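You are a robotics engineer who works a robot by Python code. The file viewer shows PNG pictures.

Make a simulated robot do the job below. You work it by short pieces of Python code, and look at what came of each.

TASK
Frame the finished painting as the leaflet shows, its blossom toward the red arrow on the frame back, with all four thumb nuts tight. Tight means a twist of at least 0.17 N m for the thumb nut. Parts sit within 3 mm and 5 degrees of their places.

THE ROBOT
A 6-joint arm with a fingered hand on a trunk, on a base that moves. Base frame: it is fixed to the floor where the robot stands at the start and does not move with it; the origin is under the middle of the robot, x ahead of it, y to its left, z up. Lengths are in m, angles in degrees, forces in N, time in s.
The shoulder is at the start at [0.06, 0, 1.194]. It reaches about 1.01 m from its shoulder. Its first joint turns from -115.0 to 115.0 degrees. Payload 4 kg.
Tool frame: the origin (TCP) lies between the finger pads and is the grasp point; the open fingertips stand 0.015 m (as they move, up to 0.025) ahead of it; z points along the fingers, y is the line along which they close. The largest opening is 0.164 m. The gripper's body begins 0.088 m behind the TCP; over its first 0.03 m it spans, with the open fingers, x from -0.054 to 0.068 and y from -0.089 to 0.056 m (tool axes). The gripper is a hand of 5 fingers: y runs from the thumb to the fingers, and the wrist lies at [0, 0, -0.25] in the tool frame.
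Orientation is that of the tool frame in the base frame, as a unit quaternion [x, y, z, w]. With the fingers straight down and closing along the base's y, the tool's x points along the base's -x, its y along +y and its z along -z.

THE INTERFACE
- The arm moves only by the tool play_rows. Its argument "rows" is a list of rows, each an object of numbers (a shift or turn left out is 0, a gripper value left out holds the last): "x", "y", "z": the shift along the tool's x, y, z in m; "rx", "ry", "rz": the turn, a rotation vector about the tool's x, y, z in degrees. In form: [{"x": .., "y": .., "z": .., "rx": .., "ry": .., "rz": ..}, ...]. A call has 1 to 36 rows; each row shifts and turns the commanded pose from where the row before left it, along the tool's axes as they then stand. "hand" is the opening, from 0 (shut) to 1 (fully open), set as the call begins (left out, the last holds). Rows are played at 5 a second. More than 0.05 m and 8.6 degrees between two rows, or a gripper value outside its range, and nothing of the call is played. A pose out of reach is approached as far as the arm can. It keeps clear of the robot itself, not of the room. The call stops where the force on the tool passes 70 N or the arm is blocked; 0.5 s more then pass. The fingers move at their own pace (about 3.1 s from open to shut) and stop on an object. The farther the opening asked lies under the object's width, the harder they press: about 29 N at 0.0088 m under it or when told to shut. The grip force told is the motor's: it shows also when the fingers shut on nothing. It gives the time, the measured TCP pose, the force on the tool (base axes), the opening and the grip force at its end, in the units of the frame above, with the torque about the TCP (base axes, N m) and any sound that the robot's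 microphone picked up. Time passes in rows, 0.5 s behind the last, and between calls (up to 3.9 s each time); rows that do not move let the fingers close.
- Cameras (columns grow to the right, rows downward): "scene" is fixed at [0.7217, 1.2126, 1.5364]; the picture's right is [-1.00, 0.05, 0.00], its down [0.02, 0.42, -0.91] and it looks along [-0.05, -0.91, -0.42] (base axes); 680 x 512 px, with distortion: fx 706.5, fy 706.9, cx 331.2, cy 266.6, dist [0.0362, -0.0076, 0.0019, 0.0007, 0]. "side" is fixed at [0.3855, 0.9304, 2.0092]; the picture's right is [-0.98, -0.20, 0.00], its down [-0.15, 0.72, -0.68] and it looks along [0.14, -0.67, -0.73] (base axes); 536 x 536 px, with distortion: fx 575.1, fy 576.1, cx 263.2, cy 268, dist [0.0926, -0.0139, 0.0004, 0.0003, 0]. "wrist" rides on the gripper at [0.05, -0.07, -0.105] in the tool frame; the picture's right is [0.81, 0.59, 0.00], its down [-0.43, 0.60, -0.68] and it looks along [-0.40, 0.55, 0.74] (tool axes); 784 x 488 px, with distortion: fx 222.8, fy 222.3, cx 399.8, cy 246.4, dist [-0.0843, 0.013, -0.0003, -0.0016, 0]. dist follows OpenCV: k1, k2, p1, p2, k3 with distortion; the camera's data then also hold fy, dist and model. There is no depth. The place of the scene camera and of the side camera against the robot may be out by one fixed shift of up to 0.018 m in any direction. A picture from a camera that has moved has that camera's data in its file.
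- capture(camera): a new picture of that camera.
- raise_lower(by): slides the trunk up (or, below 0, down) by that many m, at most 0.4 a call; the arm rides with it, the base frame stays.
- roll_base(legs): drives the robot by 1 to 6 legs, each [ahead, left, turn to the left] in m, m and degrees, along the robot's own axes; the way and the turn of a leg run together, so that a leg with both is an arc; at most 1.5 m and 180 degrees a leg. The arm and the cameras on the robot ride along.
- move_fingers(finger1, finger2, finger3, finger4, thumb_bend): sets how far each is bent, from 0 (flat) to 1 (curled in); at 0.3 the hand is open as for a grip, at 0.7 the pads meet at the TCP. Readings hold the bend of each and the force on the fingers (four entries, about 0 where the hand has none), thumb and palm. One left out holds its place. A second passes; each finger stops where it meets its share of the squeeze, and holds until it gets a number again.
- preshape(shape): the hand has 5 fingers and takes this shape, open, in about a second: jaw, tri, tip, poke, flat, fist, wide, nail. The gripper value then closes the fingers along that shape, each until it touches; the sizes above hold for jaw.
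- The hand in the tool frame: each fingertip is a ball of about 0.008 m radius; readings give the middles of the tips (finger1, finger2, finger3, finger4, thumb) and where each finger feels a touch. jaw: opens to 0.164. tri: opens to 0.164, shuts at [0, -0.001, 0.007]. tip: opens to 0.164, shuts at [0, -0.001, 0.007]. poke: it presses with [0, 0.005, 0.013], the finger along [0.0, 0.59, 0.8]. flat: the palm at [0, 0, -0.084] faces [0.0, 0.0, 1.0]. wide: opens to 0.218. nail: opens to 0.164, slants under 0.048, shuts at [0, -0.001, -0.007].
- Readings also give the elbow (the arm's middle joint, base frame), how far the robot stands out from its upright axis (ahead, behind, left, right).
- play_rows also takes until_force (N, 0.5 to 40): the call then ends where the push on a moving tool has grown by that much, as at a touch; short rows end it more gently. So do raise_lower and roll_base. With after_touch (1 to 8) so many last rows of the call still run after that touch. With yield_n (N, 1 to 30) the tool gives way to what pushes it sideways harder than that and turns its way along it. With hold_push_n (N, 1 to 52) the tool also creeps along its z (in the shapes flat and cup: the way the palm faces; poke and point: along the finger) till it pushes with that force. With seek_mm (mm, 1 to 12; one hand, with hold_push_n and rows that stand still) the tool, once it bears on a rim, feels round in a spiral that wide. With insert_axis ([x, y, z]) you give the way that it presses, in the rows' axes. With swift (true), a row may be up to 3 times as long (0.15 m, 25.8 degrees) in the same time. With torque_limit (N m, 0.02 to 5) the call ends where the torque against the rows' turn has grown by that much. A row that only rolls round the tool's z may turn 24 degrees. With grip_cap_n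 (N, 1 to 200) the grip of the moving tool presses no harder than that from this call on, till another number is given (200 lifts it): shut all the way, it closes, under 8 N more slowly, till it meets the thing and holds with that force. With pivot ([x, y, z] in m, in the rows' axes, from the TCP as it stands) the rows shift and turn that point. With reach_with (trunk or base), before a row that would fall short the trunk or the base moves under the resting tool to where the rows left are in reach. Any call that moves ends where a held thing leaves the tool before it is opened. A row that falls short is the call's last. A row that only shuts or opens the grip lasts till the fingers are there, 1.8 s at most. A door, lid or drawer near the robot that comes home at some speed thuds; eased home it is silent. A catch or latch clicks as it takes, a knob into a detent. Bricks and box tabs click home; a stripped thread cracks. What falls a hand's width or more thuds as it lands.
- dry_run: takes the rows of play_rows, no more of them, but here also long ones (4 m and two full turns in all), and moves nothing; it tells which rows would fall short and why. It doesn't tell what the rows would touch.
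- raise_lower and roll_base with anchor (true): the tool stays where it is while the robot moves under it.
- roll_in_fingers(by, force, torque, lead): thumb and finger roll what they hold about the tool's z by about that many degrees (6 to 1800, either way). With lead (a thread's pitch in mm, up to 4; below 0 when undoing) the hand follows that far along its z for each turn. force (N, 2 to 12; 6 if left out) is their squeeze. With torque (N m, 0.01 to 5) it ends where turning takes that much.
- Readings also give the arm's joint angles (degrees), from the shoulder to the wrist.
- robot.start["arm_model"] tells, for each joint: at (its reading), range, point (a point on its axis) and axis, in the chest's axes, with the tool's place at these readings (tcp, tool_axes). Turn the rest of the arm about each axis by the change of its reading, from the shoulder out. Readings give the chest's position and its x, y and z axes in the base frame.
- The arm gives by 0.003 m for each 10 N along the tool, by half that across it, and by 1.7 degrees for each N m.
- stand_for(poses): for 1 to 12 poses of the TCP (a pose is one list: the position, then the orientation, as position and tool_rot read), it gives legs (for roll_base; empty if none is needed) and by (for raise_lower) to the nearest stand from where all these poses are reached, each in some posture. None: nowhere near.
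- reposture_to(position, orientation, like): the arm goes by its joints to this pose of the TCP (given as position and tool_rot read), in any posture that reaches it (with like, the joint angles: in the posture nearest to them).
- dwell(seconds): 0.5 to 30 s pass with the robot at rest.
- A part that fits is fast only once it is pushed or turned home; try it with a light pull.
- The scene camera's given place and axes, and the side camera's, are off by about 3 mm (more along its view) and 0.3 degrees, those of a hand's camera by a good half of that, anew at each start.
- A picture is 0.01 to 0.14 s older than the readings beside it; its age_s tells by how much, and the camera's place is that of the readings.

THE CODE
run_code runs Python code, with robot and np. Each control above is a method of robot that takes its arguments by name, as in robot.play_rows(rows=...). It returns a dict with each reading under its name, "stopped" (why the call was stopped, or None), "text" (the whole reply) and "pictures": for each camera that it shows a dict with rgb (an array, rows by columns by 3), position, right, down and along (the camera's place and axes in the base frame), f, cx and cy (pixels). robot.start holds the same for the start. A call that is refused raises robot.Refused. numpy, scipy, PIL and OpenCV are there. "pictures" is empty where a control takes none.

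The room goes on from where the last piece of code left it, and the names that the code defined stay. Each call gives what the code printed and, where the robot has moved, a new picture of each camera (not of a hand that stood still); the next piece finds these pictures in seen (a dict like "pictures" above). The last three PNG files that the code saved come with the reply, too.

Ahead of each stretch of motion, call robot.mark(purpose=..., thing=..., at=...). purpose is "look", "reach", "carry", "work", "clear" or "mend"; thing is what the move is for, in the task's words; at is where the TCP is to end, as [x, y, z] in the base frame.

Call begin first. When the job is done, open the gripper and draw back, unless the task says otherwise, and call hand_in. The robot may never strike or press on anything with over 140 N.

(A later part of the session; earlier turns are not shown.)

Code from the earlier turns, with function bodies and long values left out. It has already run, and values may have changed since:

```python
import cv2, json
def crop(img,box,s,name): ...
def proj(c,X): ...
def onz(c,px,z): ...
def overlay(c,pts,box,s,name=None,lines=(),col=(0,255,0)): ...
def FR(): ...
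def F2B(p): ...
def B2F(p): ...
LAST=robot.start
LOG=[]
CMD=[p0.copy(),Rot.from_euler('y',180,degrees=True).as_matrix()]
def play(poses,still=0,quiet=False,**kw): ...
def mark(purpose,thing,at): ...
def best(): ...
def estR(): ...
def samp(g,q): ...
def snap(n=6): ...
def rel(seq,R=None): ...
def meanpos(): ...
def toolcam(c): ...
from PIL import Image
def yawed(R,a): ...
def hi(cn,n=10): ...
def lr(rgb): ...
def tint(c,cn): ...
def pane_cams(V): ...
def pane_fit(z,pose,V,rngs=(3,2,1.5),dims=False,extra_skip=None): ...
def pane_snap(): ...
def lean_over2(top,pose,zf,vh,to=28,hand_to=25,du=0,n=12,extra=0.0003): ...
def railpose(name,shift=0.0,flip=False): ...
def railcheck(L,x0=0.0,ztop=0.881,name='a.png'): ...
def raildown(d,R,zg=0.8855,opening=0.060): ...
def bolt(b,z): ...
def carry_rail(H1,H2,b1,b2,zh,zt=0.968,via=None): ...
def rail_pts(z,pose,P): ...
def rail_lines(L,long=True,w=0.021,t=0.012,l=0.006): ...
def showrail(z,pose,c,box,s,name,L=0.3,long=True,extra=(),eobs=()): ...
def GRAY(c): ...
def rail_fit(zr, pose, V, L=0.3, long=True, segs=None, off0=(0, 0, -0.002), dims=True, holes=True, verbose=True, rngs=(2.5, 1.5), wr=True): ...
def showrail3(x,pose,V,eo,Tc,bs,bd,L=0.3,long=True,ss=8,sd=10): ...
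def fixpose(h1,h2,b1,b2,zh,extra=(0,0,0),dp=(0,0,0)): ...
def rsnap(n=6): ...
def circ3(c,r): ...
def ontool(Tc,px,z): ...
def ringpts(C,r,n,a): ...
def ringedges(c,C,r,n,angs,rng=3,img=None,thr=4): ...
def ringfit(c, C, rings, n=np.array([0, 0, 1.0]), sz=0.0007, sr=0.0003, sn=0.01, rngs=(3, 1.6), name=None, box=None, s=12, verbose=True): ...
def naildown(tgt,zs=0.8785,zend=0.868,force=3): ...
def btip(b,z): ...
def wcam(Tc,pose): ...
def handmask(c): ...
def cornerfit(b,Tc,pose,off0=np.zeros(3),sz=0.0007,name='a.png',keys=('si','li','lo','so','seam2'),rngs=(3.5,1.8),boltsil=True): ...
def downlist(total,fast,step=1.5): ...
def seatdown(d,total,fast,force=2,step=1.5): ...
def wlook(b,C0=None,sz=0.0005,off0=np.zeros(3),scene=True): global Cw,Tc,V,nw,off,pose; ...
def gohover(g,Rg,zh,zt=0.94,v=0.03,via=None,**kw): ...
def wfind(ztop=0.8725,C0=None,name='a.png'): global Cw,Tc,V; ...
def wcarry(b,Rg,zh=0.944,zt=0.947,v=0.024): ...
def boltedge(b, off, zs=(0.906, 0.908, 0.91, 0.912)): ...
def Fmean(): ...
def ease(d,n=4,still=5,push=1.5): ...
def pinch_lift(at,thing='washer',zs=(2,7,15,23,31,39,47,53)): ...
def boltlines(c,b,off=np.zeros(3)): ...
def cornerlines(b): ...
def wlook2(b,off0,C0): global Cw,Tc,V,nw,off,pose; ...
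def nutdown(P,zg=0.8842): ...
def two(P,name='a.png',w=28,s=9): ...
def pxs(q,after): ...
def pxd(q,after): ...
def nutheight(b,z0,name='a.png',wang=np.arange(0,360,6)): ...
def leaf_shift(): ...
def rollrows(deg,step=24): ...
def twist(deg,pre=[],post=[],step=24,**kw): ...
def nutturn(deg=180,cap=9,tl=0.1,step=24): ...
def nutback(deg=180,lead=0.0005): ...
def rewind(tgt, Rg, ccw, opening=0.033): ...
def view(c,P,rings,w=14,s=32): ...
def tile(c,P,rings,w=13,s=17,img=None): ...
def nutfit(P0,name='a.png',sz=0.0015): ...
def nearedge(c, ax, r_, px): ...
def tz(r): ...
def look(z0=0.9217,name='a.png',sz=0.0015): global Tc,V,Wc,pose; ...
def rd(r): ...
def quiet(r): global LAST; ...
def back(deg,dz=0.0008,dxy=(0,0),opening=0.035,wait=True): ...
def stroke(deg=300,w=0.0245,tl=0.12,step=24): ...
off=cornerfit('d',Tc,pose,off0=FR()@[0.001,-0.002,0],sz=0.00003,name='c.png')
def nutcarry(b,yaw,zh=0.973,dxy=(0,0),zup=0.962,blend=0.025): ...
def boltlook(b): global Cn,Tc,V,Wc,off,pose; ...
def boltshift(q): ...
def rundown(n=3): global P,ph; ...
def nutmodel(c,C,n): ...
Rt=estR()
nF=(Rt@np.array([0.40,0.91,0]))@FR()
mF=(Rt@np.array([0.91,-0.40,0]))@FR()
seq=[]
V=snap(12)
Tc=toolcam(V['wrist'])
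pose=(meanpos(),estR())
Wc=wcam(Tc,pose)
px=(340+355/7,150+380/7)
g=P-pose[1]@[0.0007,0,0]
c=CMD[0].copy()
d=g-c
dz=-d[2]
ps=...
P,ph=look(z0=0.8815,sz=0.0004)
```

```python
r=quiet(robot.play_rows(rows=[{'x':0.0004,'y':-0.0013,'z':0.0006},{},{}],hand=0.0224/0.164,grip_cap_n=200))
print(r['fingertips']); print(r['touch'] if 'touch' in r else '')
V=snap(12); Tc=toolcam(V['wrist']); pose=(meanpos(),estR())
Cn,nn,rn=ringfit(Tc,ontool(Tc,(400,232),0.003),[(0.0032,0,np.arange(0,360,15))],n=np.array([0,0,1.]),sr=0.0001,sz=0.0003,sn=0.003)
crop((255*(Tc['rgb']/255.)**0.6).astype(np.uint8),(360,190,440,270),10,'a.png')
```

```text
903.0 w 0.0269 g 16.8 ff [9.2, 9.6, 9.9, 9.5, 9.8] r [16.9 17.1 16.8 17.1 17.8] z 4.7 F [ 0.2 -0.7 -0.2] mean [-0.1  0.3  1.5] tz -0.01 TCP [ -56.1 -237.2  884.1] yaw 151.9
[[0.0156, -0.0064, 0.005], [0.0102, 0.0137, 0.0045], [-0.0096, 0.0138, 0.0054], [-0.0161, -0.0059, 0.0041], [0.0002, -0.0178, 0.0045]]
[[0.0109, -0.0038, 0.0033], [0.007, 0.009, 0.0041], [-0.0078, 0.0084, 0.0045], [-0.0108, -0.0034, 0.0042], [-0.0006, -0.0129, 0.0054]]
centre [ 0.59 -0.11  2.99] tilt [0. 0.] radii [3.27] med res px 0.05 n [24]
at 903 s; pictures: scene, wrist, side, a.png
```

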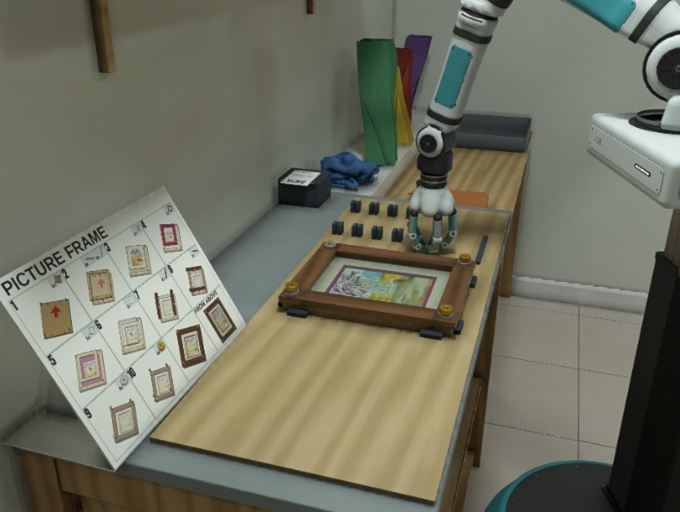

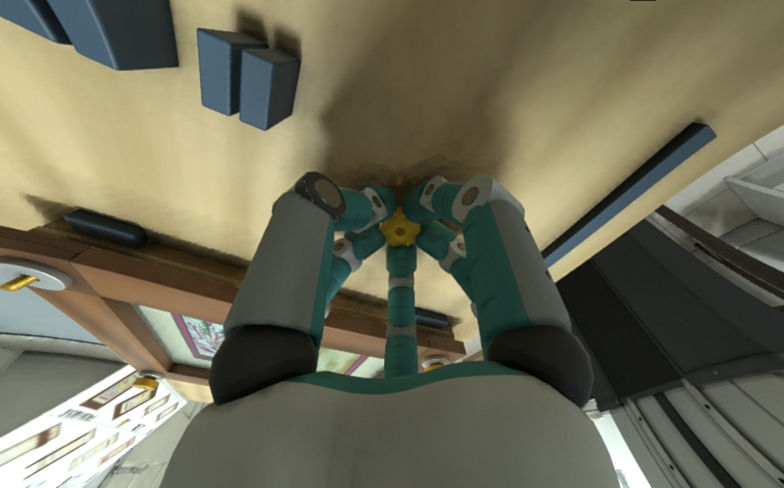

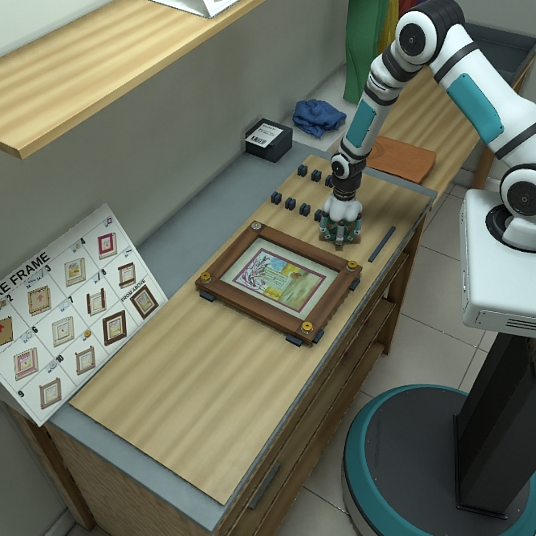

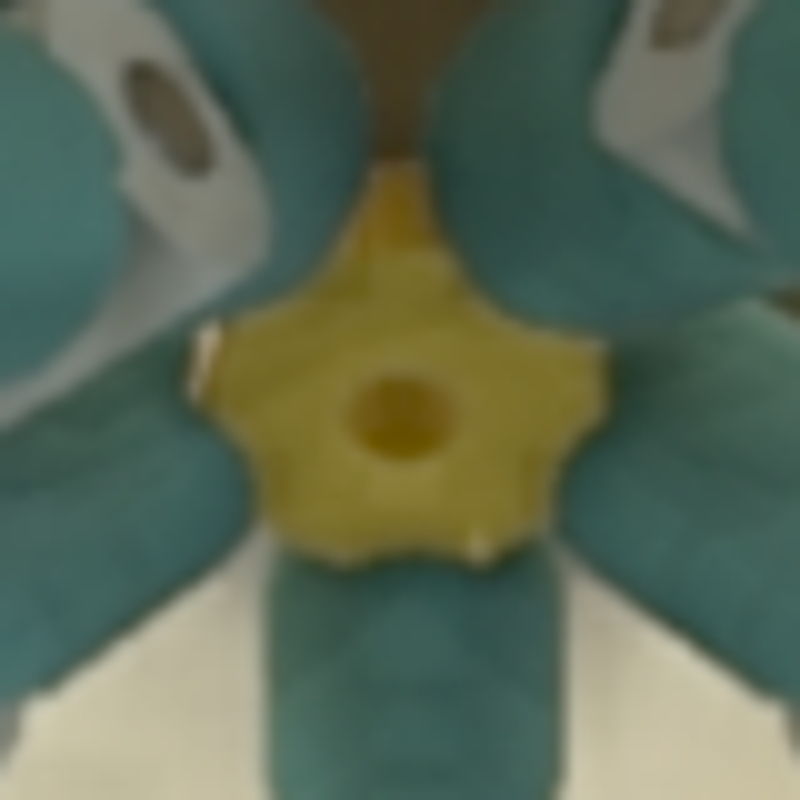

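```python
CMD[0]=meanpos(); CMD[1]=estR()
mark('carry','thumb nut',F2B(np.array([0.1492,-0.1243,0.928])))
r=nutcarry('a',152,dxy=(-0.0004,-0.0035))
boltlook('a')
print(np.round(B2F(pose[0])*1000,2), LAST['fingertips'])
```

```text
ik: maxerr 0.000 min [  22.   43.    0.   75.   -0.   16. -169.] max [  37.   60.    0.  115.    0.   46. -153.] step [2. 3. 0. 5. 0. 3. 2.] n 16
t 906.5 stop None | F-frame [ 149.8 -122.5  972.2] yaw 152.24 z [-0.0028  0.0002 -1.    ] | err [ 0.6  1.4 -0.8] [0.01 0.16 0.24] 
   f [-0.2  0.3 -0.4] tq [-0.025 -0.02  -0.01 ] w 0.0252 g 7.3 ff [4.8, 4.4, 5.5, 5.1, 5.5, 0.0] q [21.7, 59.5, 0.0, 75.0, 0.1, 45.4, -153.7]
   > touch: [[0.0113, -0.0024, 0.0049], [0.0076, 0.0093, 0.005], [-0.0087, 0.0096, 0.0052], [-0.0116, -0.0041, 0.0046], [-0.0001, -0.0135, 0.006]]
   > joints allow a turn about the tool's z of: [320.0, -20.0]
centre [ 0.8  -0.69  2.99] tilt [ 0. -0.] radii [3.37] med res px 0.1 n [24]
[399.4724 230.7131]
frame offset F [ 0.74 -1.56  0.  ] {'si': (4, np.float64(-0.78)), 'lo': (8, np.float64(-0.11)), 'so': (9, np.float64(-0.13)), 'seam2': (1, np.float64(-0.33))}
[ 149.77 -122.39  971.97] [[0.0162, -0.0062, 0.0053], [0.0099, 0.0137, 0.0047], [-0.012, 0.0136, 0.005], [-0.0175, -0.0054, 0.0054], [0.0, -0.0184, 0.0064]]
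at 907 s; pictures: scene, wrist, side, a.png, b.png
```

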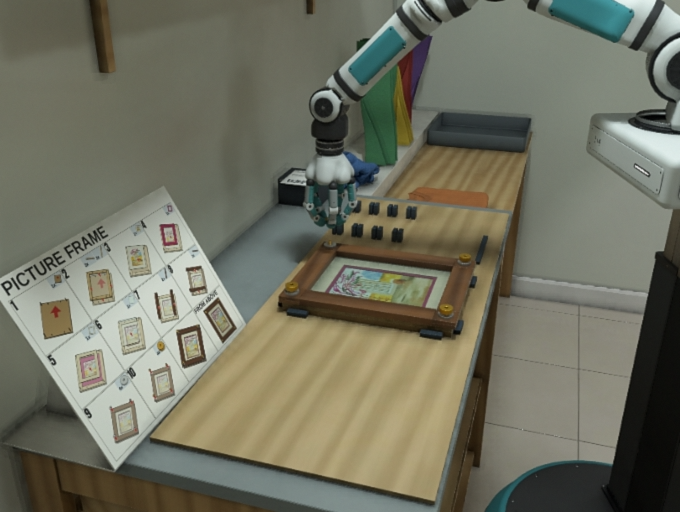

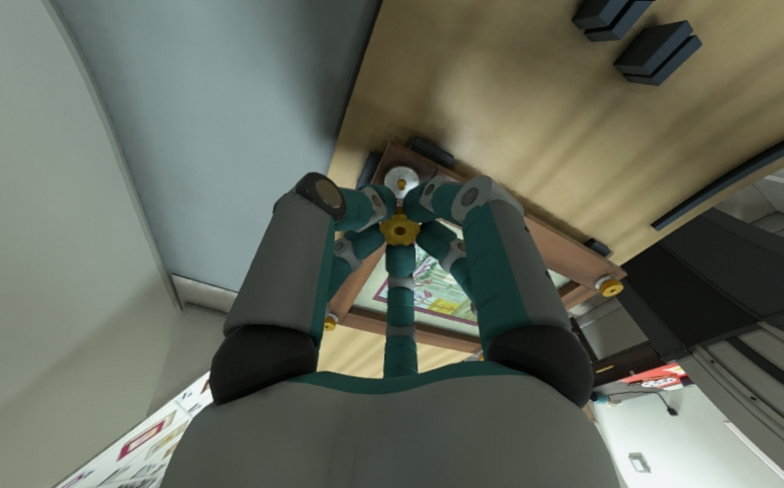

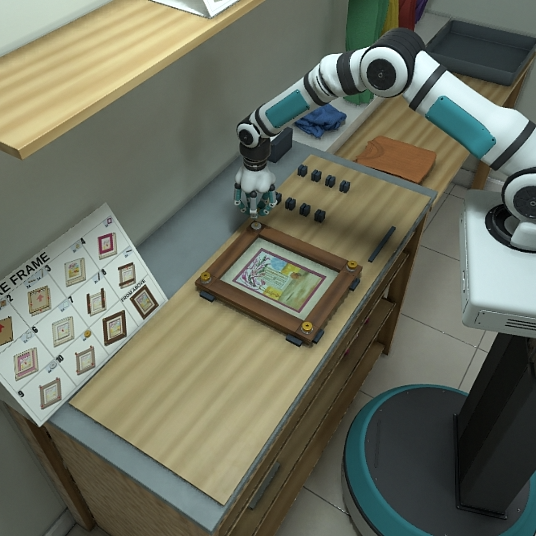

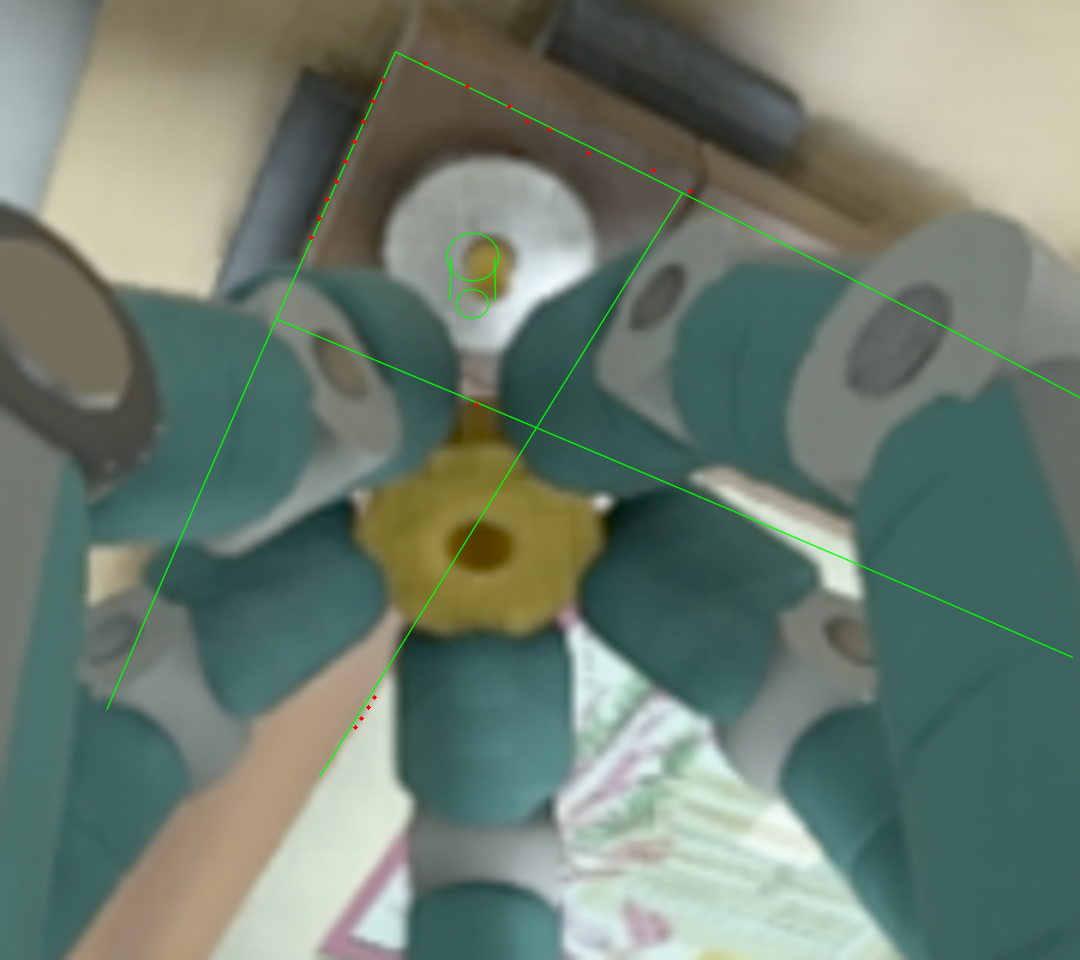

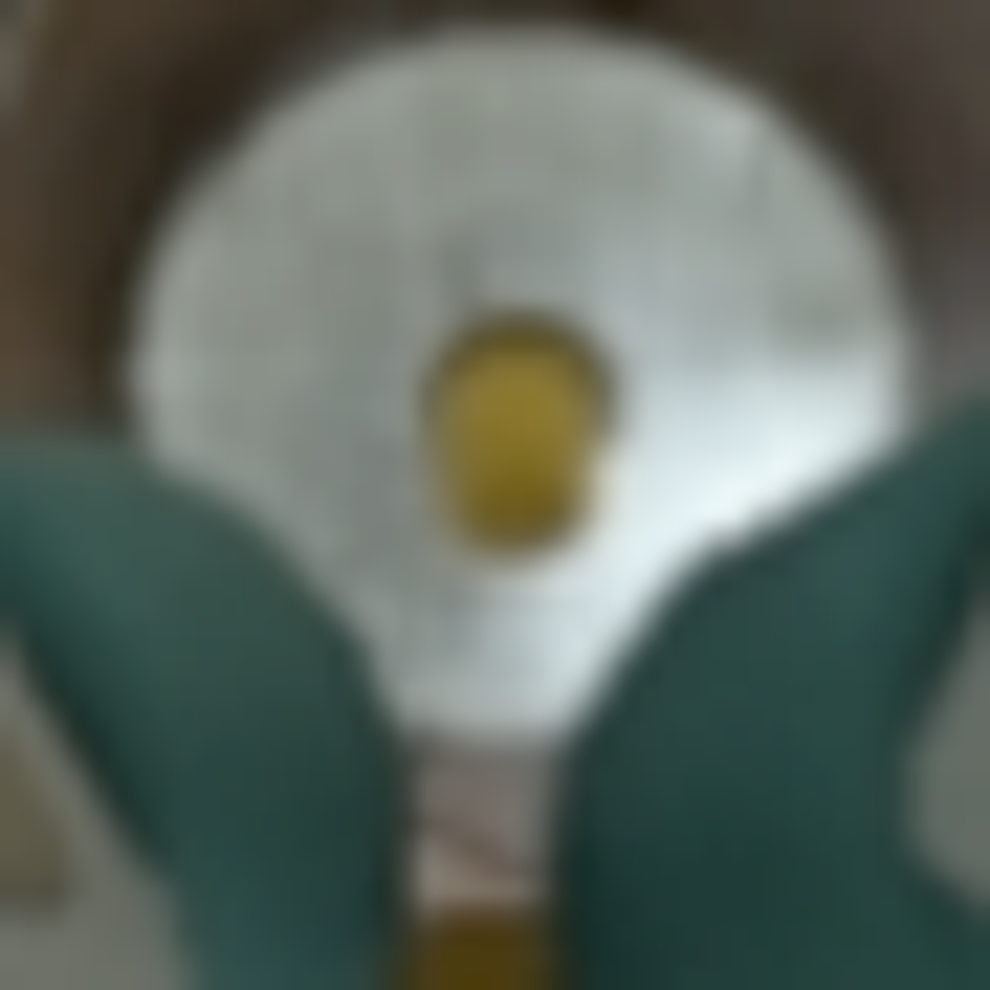

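```python
d=boltshift((512,512))
g=dict(Tc); g['rgb']=(255*(Tc['rgb']/255.)**0.6).astype(np.uint8)
box=(372,198,428,254)
a=np.array(Image.fromarray(g['rgb']).crop(box).resize((784,784),Image.LANCZOS))
C=ontool(Tc,proj(Tc,Cn),0.0032)
b=overlay(g,[],box,14,None,lines=nutmodel(Tc,C+np.array([0,0,0.0045]),[0,0,1.]))
Image.fromarray(np.hstack([a,b])).save('a.png')
for L in LOG[-400:]:
    if 'fingertips' in L and abs(L['position'][2]-0.9725)<0.003 and L['shape']=='jaw': print(L['clock'],L['finger forces'],np.round(np.array(L['fingertips'])[:,2]*1000,1),[np.round(t[2]*1000,1) if isinstance(t,list) else t for t in L.get('touch',[])])
```

```text
tip [400.7955 187.7955] [ 149.51 -124.78  916.8 ]
washer [ 149.25 -124.97  908.  ] [0.0139]
nut bottom [ 149.91 -123.27  956.77] TCP [ 149.77 -122.39  971.97]
shift [-0.4  -1.51]
707.7 [8.1, 10.0, 9.1, 9.9, 8.0, 0.1] [4.8 5.1 4.8 5.3 4.9] [np.float64(3.8), np.float64(5.0), np.float64(5.4), np.float64(4.6), np.float64(5.0)]
796.4 [3.1, 5.1, 3.4, 5.3, 3.2, 0.0] [5.9 4.5 6.1 4.7 4.9] [np.float64(5.1), np.float64(4.6), np.float64(6.0), np.float64(5.0), np.float64(5.5)]
877.3 [3.6, 7.6, 5.1, 7.4, 3.2, 0.0] [5.6 5.  5.3 6.7 5.3] [np.float64(4.1), np.float64(5.1), np.float64(4.8), np.float64(5.6), np.float64(4.3)]
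906.5 [4.8, 4.4, 5.5, 5.1, 5.5, 0.0] [5.3 4.7 5.  5.4 6.4] [np.float64(4.9), np.float64(5.0), np.float64(5.2), np.float64(4.6), np.float64(6.0)]
at 907 s; pictures: a.png
```

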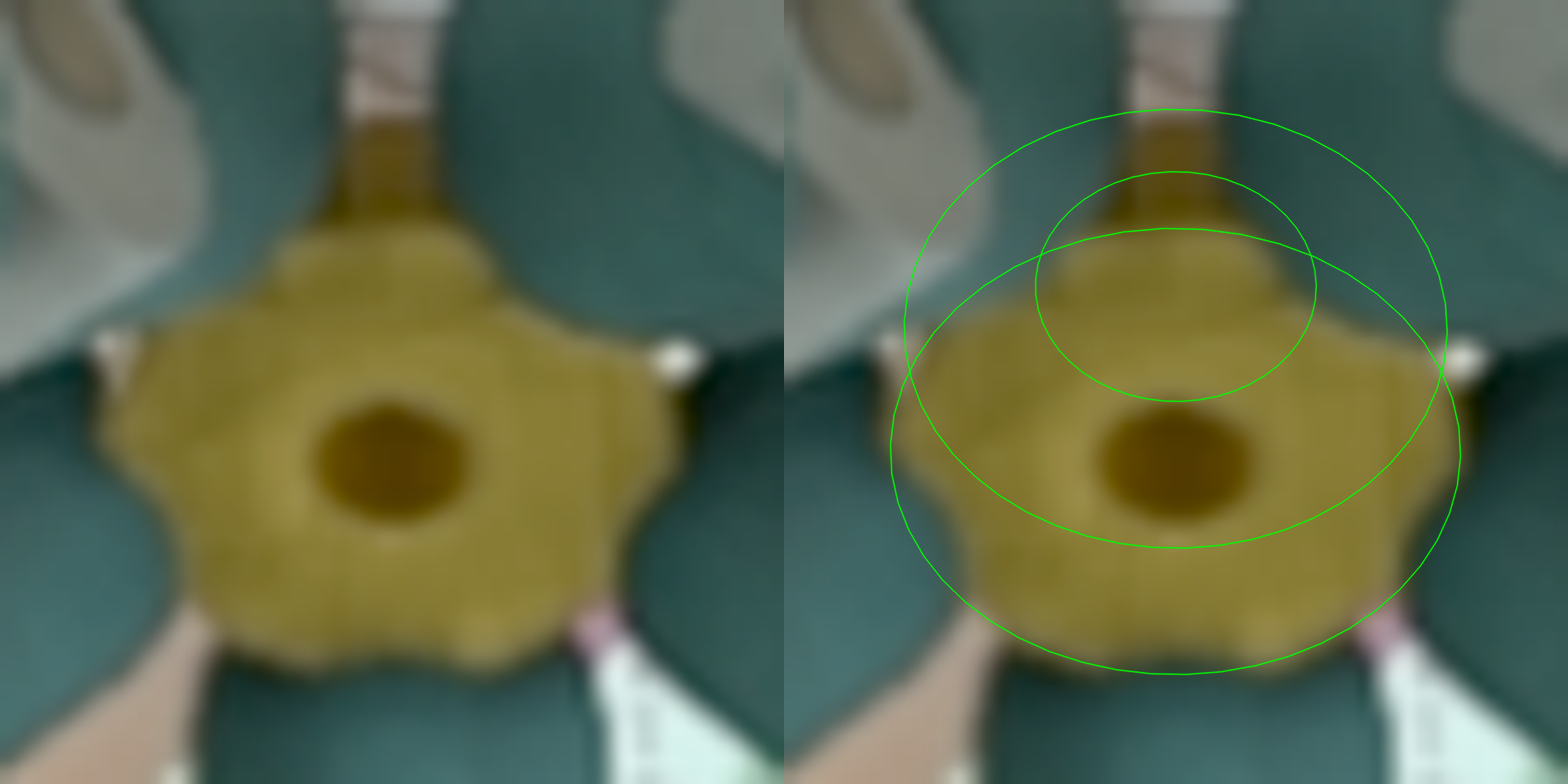

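```python
H0=dict(Wc=Wc,Tc=Tc,pose=pose,off=off.copy())
print('CMD',np.round(B2F(CMD[0])*1000,2))
tg=np.array([149.4,-124.4]); d=tg-B2F(pose[0])[:2]*1000; print(d)
zs=[1.5,5.5,12,19,25.5,30.5,33.5,35]
r=play(rel([(d[0]*min(1,(i+1)/3),d[1]*min(1,(i+1)/3),-z) for i,z in enumerate(zs)]),still=1)
V=snap(12); Tc=toolcam(V['wrist']); pose=(meanpos(),estR()); Wc=wcam(Tc,pose)
print([np.round(B2F(b[0])*1000,2) for b in best()])
off=cornerfit('a',Tc,pose,off0=H0['off'],sz=0.00003)
crop((255*(Wc['rgb']/255.)**0.7).astype(np.uint8),(360,170,440,260),11,'b.png')
```

```text
CMD [ 149.6  -122.85  972.28]
[-0.3719 -2.0058]
t 908.6 stop None | F-frame [ 149.7 -124.6  936.7] yaw 152.24 z [ 0.001  -0.0071 -1.    ] | err [ 0.5  0.2 -0.6] [-0.43 -0.13  0.02] 
   f [ 0.5 -0.5 -1.2] tq [-0.022  0.002  0.   ] w 0.0261 g 12.9 ff [9.2, 8.5, 10.5, 9.6, 11.0, 0.0] q [21.8, 63.6, 0.0, 73.1, -0.5, 43.0, -153.3]
   > touch: [[0.0118, -0.004, 0.0033], [0.0068, 0.009, 0.0049], [-0.0079, 0.0086, 0.0052], [-0.012, -0.0045, 0.005], [-0.0012, -0.0124, 0.0053]]
   > joints allow a turn about the tool's z of: [320.0, -20.0]
[array([ 149.96, -125.22,  936.34]), array([ 149.74, -124.64,  936.7 ])]
frame offset F [-0.23  0.72  0.  ] {'si': (9, np.float64(-0.03)), 'lo': (1, np.float64(0.02))}
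at 909 s; pictures: scene, wrist, side, a.png, b.png
```

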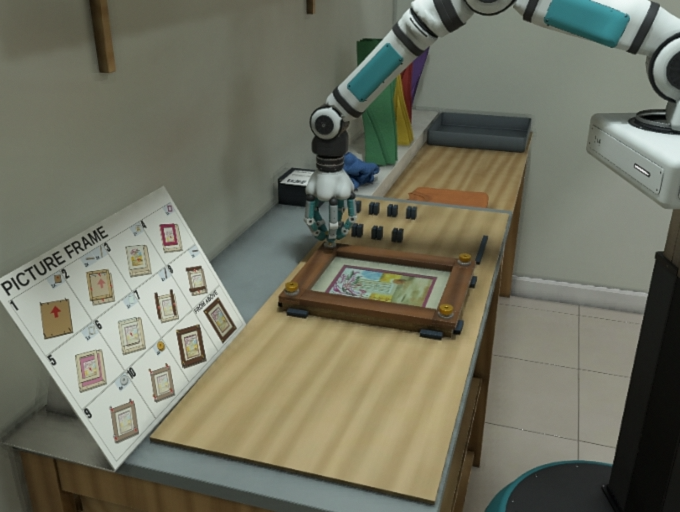

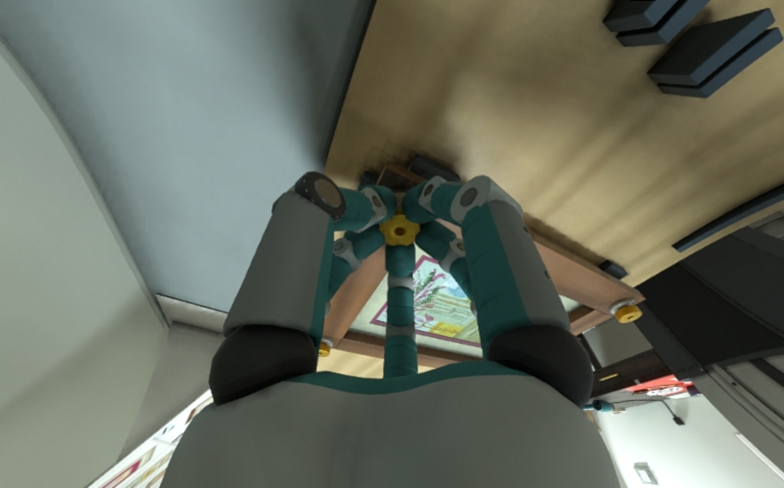

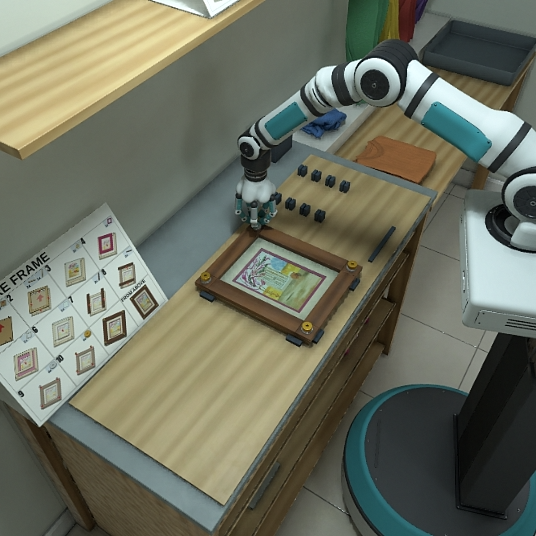

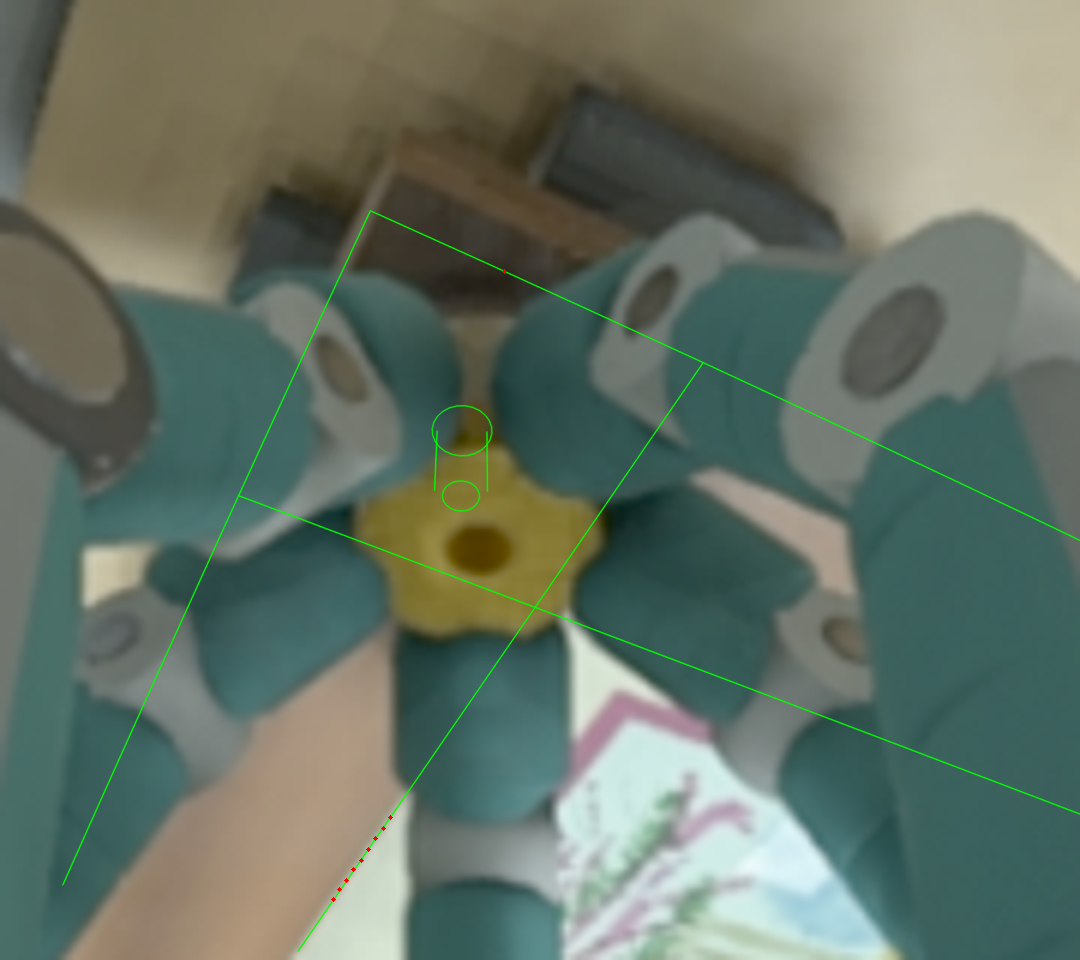

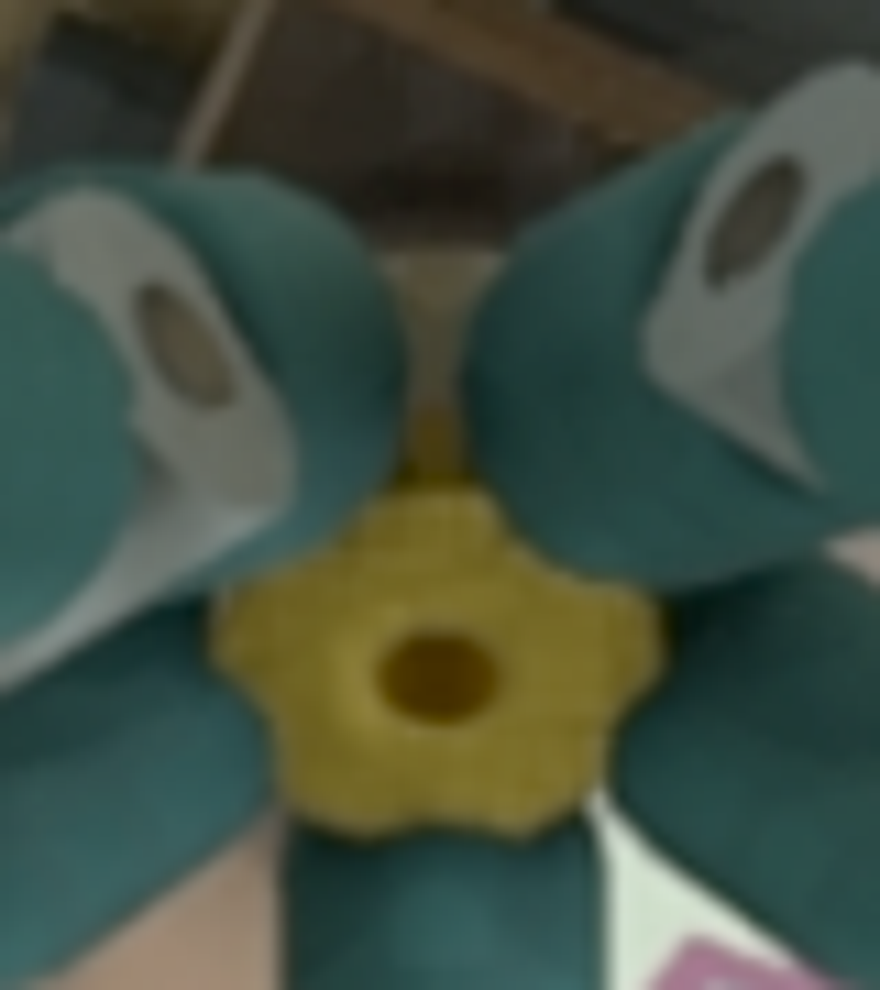

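```python
def rect(Wc,ctr,z,half=0.045,s=10):
    g=(np.arange(-half*1000*s,half*1000*s)+.5)/s/1000; U,W_=np.meshgrid(g,g)
    c=ctr.copy(); c[2]=z
    pts=c+np.stack([-W_,-U,0*U],-1).reshape(-1,3)@FR().T
    q=proj(Wc,pts).astype(np.float32).reshape(len(g),len(g),2)
    return cv2.remap(Wc['rgb'].astype(np.uint8),q[...,0],q[...,1],cv2.INTER_CUBIC)
ctr=F2B(np.array([0.1495,-0.1248,0.904]))
ims=[]
for W in (H0['Wc'],Wc):
    im=(255*(rect(W,ctr,0.904,half=0.04)/255.)**0.55).astype(np.uint8)
    for k in range(0,800,100):
        cv2.line(im,(k,0),(k,799),(0,255,0),1); cv2.line(im,(0,k),(799,k),(0,255,0),1)
    ims.append(im)
Image.fromarray(np.hstack(ims)).save('a.png')
# washer near rim along the camera direction
for W in (H0['Wc'],Wc):
    cam=np.array(W['position']); c=F2B(np.array([0.14925,-0.12497,0.908])); e=cam-c; e[2]=0; e/=np.linalg.norm(e)
    rr=np.arange(10,18,0.05)/1000; v=samp(W['rgb'].astype(np.float32).sum(2),proj(W,c+rr[:,None]*e)); gr=-np.gradient(v); w=np.clip(gr-0.5*gr.max(),0,None); print('washer rim r',(w*rr).sum()/w.sum()*1000, e@FR())
```

```text
washer rim r 13.875696999884221 [ 0.4568 -0.8896  0.    ]
washer rim r 13.349321639337505 [ 0.4449 -0.8956  0.    ]
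at 909 s; pictures: a.png
```

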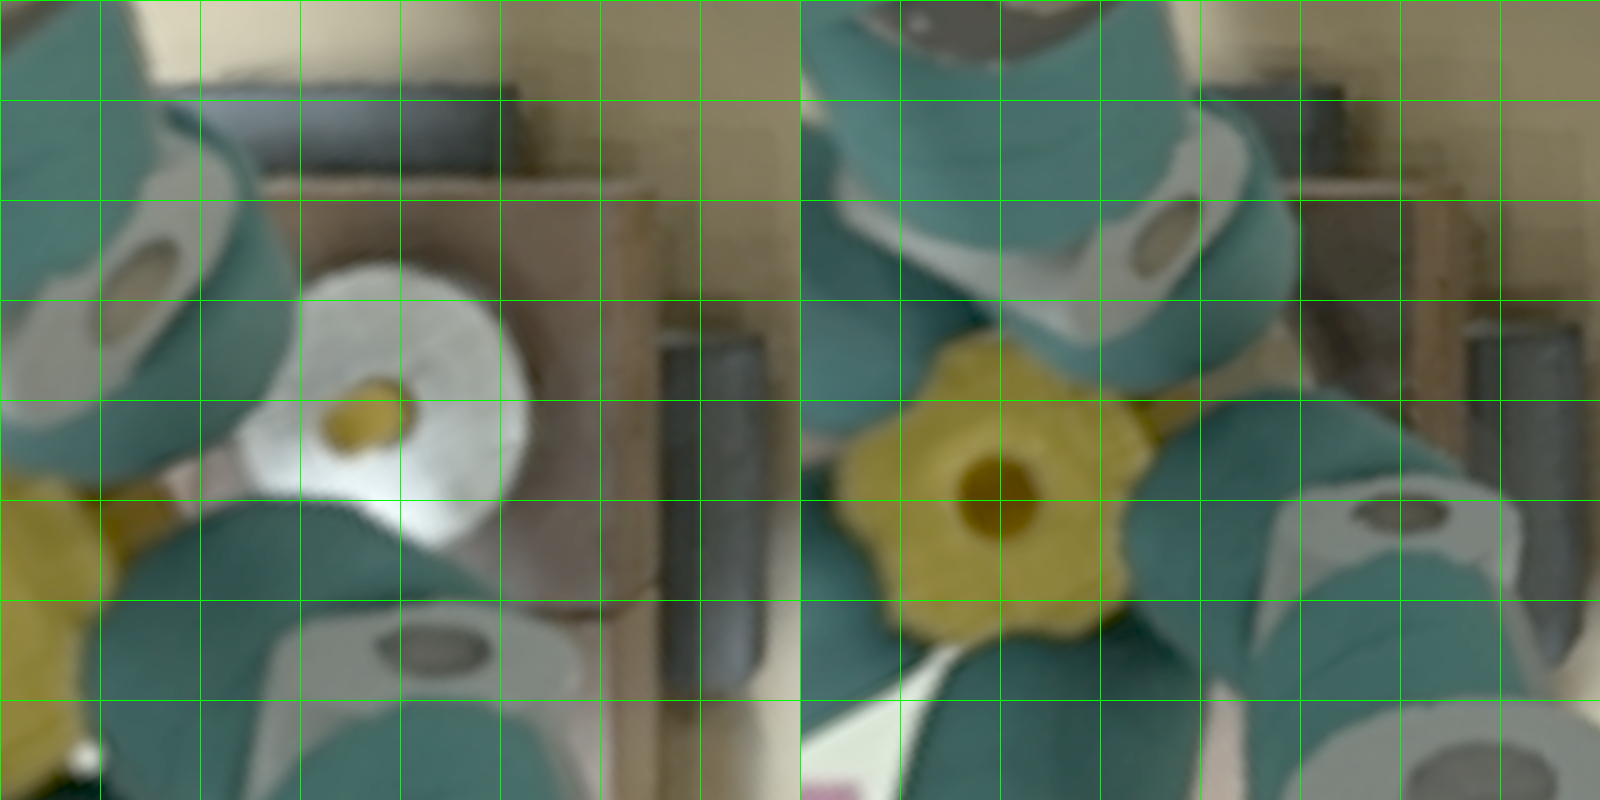

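```python
print('CMD',np.round(B2F(CMD[0])*1000,2))
zs=[1.2,2.6,4,5.4,6.8,8.2,9.6,11]
r=play(rel([(-0.3*min(1,(i+1)/2),0.5*min(1,(i+1)/2),-z) for i,z in enumerate(zs)]),until_force=2.5)
CMD[0]=meanpos(); CMD[1]=estR(); print('TCP',np.round(B2F(meanpos())*1000,1),[np.round(B2F(b[0])*1000,2) for b in best()])
V=snap(12); Tc=toolcam(V['wrist']); pose=(meanpos(),estR()); Wc=wcam(Tc,pose)
crop((255*(Wc['rgb']/255.)**0.7).astype(np.uint8),(360,170,440,260),11,'b.png')
```

```text
CMD [ 149.23 -124.85  937.28]
t 910.5 stop stopped in row 7: the force on the tool changed by as much as was asked; the commanded pose now lies on the row's line, as far along as the tool got | F-frame [ 149.6 -125.9  931.7] yaw 152.24 z [ 0.001  -0.0071 -1.    ] | err [ 0.6 -1.5  5.4] [-0.43 -0.13  0.02] 
   f [-0.3 -0.4  0.9] tq [ 0.044 -0.005  0.   ] w 0.0263 g 12.3 ff [7.9, 6.9, 8.5, 8.9, 7.9, 0.0] q [21.7, 64.3, 0.0, 72.6, -0.5, 42.9, -153.3]
   > touch: [[0.0094, -0.0043, 0.0044], [0.0074, 0.0091, 0.0037], [-0.0082, 0.0085, 0.0034], [-0.0117, -0.0028, 0.003], [-0.0012, -0.0126, 0.0051]]
   > joints allow a turn about the tool's z of: [320.0, -20.0]
   > stopped in row 7: the force on the tool changed by as much as was asked; the commanded pose now lies on the row's line, as far along as the tool got
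TCP [ 149.7 -125.   931.5] [array([ 149.9 , -124.11,  931.28]), array([ 149.57, -125.88,  931.7 ])]
at 910 s; pictures: scene, wrist, side, b.png
```

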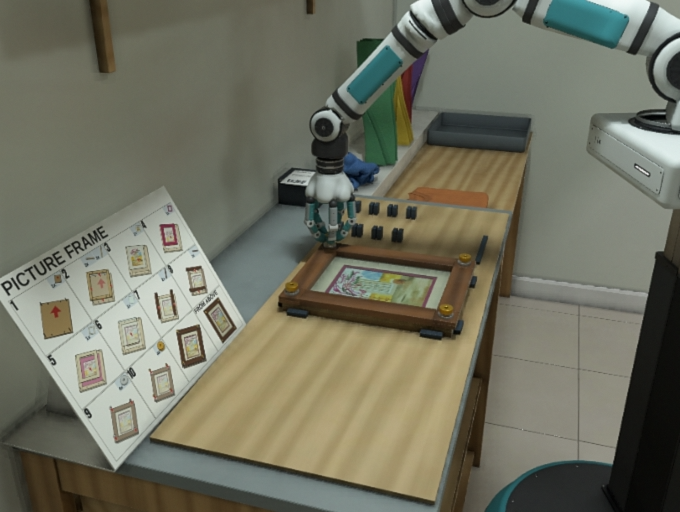

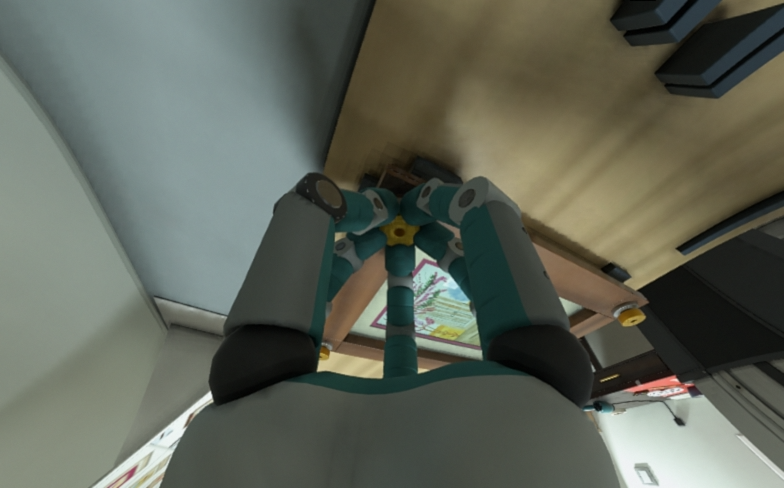

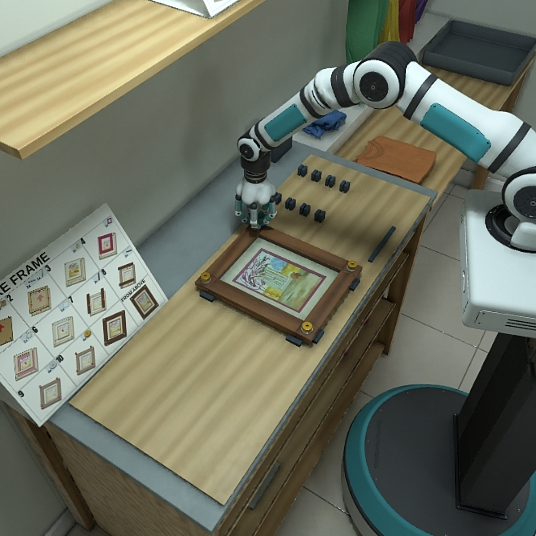

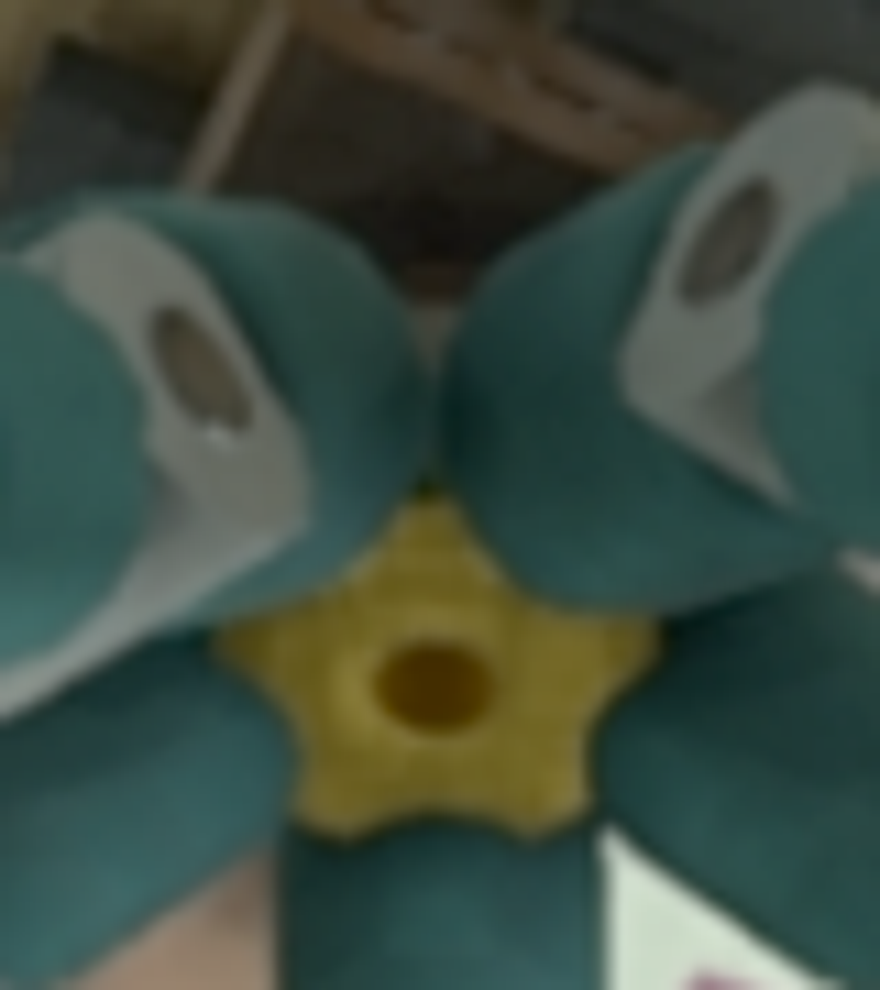

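```python
r=quiet(robot.play_rows(rows=[{}]*7,hold_push_n=3)); CMD[0]=meanpos(); CMD[1]=estR()
print([np.round(B2F(b[0])*1000,2) for b in best()], np.round(np.array(r['ft_torque'])@FR(),3))
for l in r['text'].split('\n')[-6:]: print(l)
V=snap(12); Tc=toolcam(V['wrist']); pose=(meanpos(),estR()); Wc=wcam(Tc,pose)
crop((255*(Wc['rgb']/255.)**0.7).astype(np.uint8),(360,170,440,260),11,'b.png')
```

```text
912.1 w 0.0252 g 10.4 ff [5.8, 5.9, 7.0, 7.5, 7.2] r [16.1 16.6 16.4 15.8 15.9] z 4.3 F [0.4 0.9 2.7] mean [-0.1  0.3  2.4] tz -0.01 TCP [ 149.7 -125.9  931.7] yaw 152.2
[array([ 150.75, -124.15,  931.88]), array([ 149.7 , -125.94,  931.7 ])] [-0.011  0.028 -0.01 ]
joints allow a turn about the tool's z of: [320.0, -20.0]
trunk travel left (down, up): [-0.862, 0.128]
robot x, y, heading: [-0.0097, -0.0089, -0.7]
stands out: [0.718, 0.308, 0.308, 0.355]
chest position: [-0.0057, -0.0115, 1.333]
chest axes: [[1.0, -0.0068, -0.0019], [0.0068, 1.0, 0.0001], [0.0019, -0.0001, 1.0]]
at 912 s; pictures: scene, wrist, side, b.png
```

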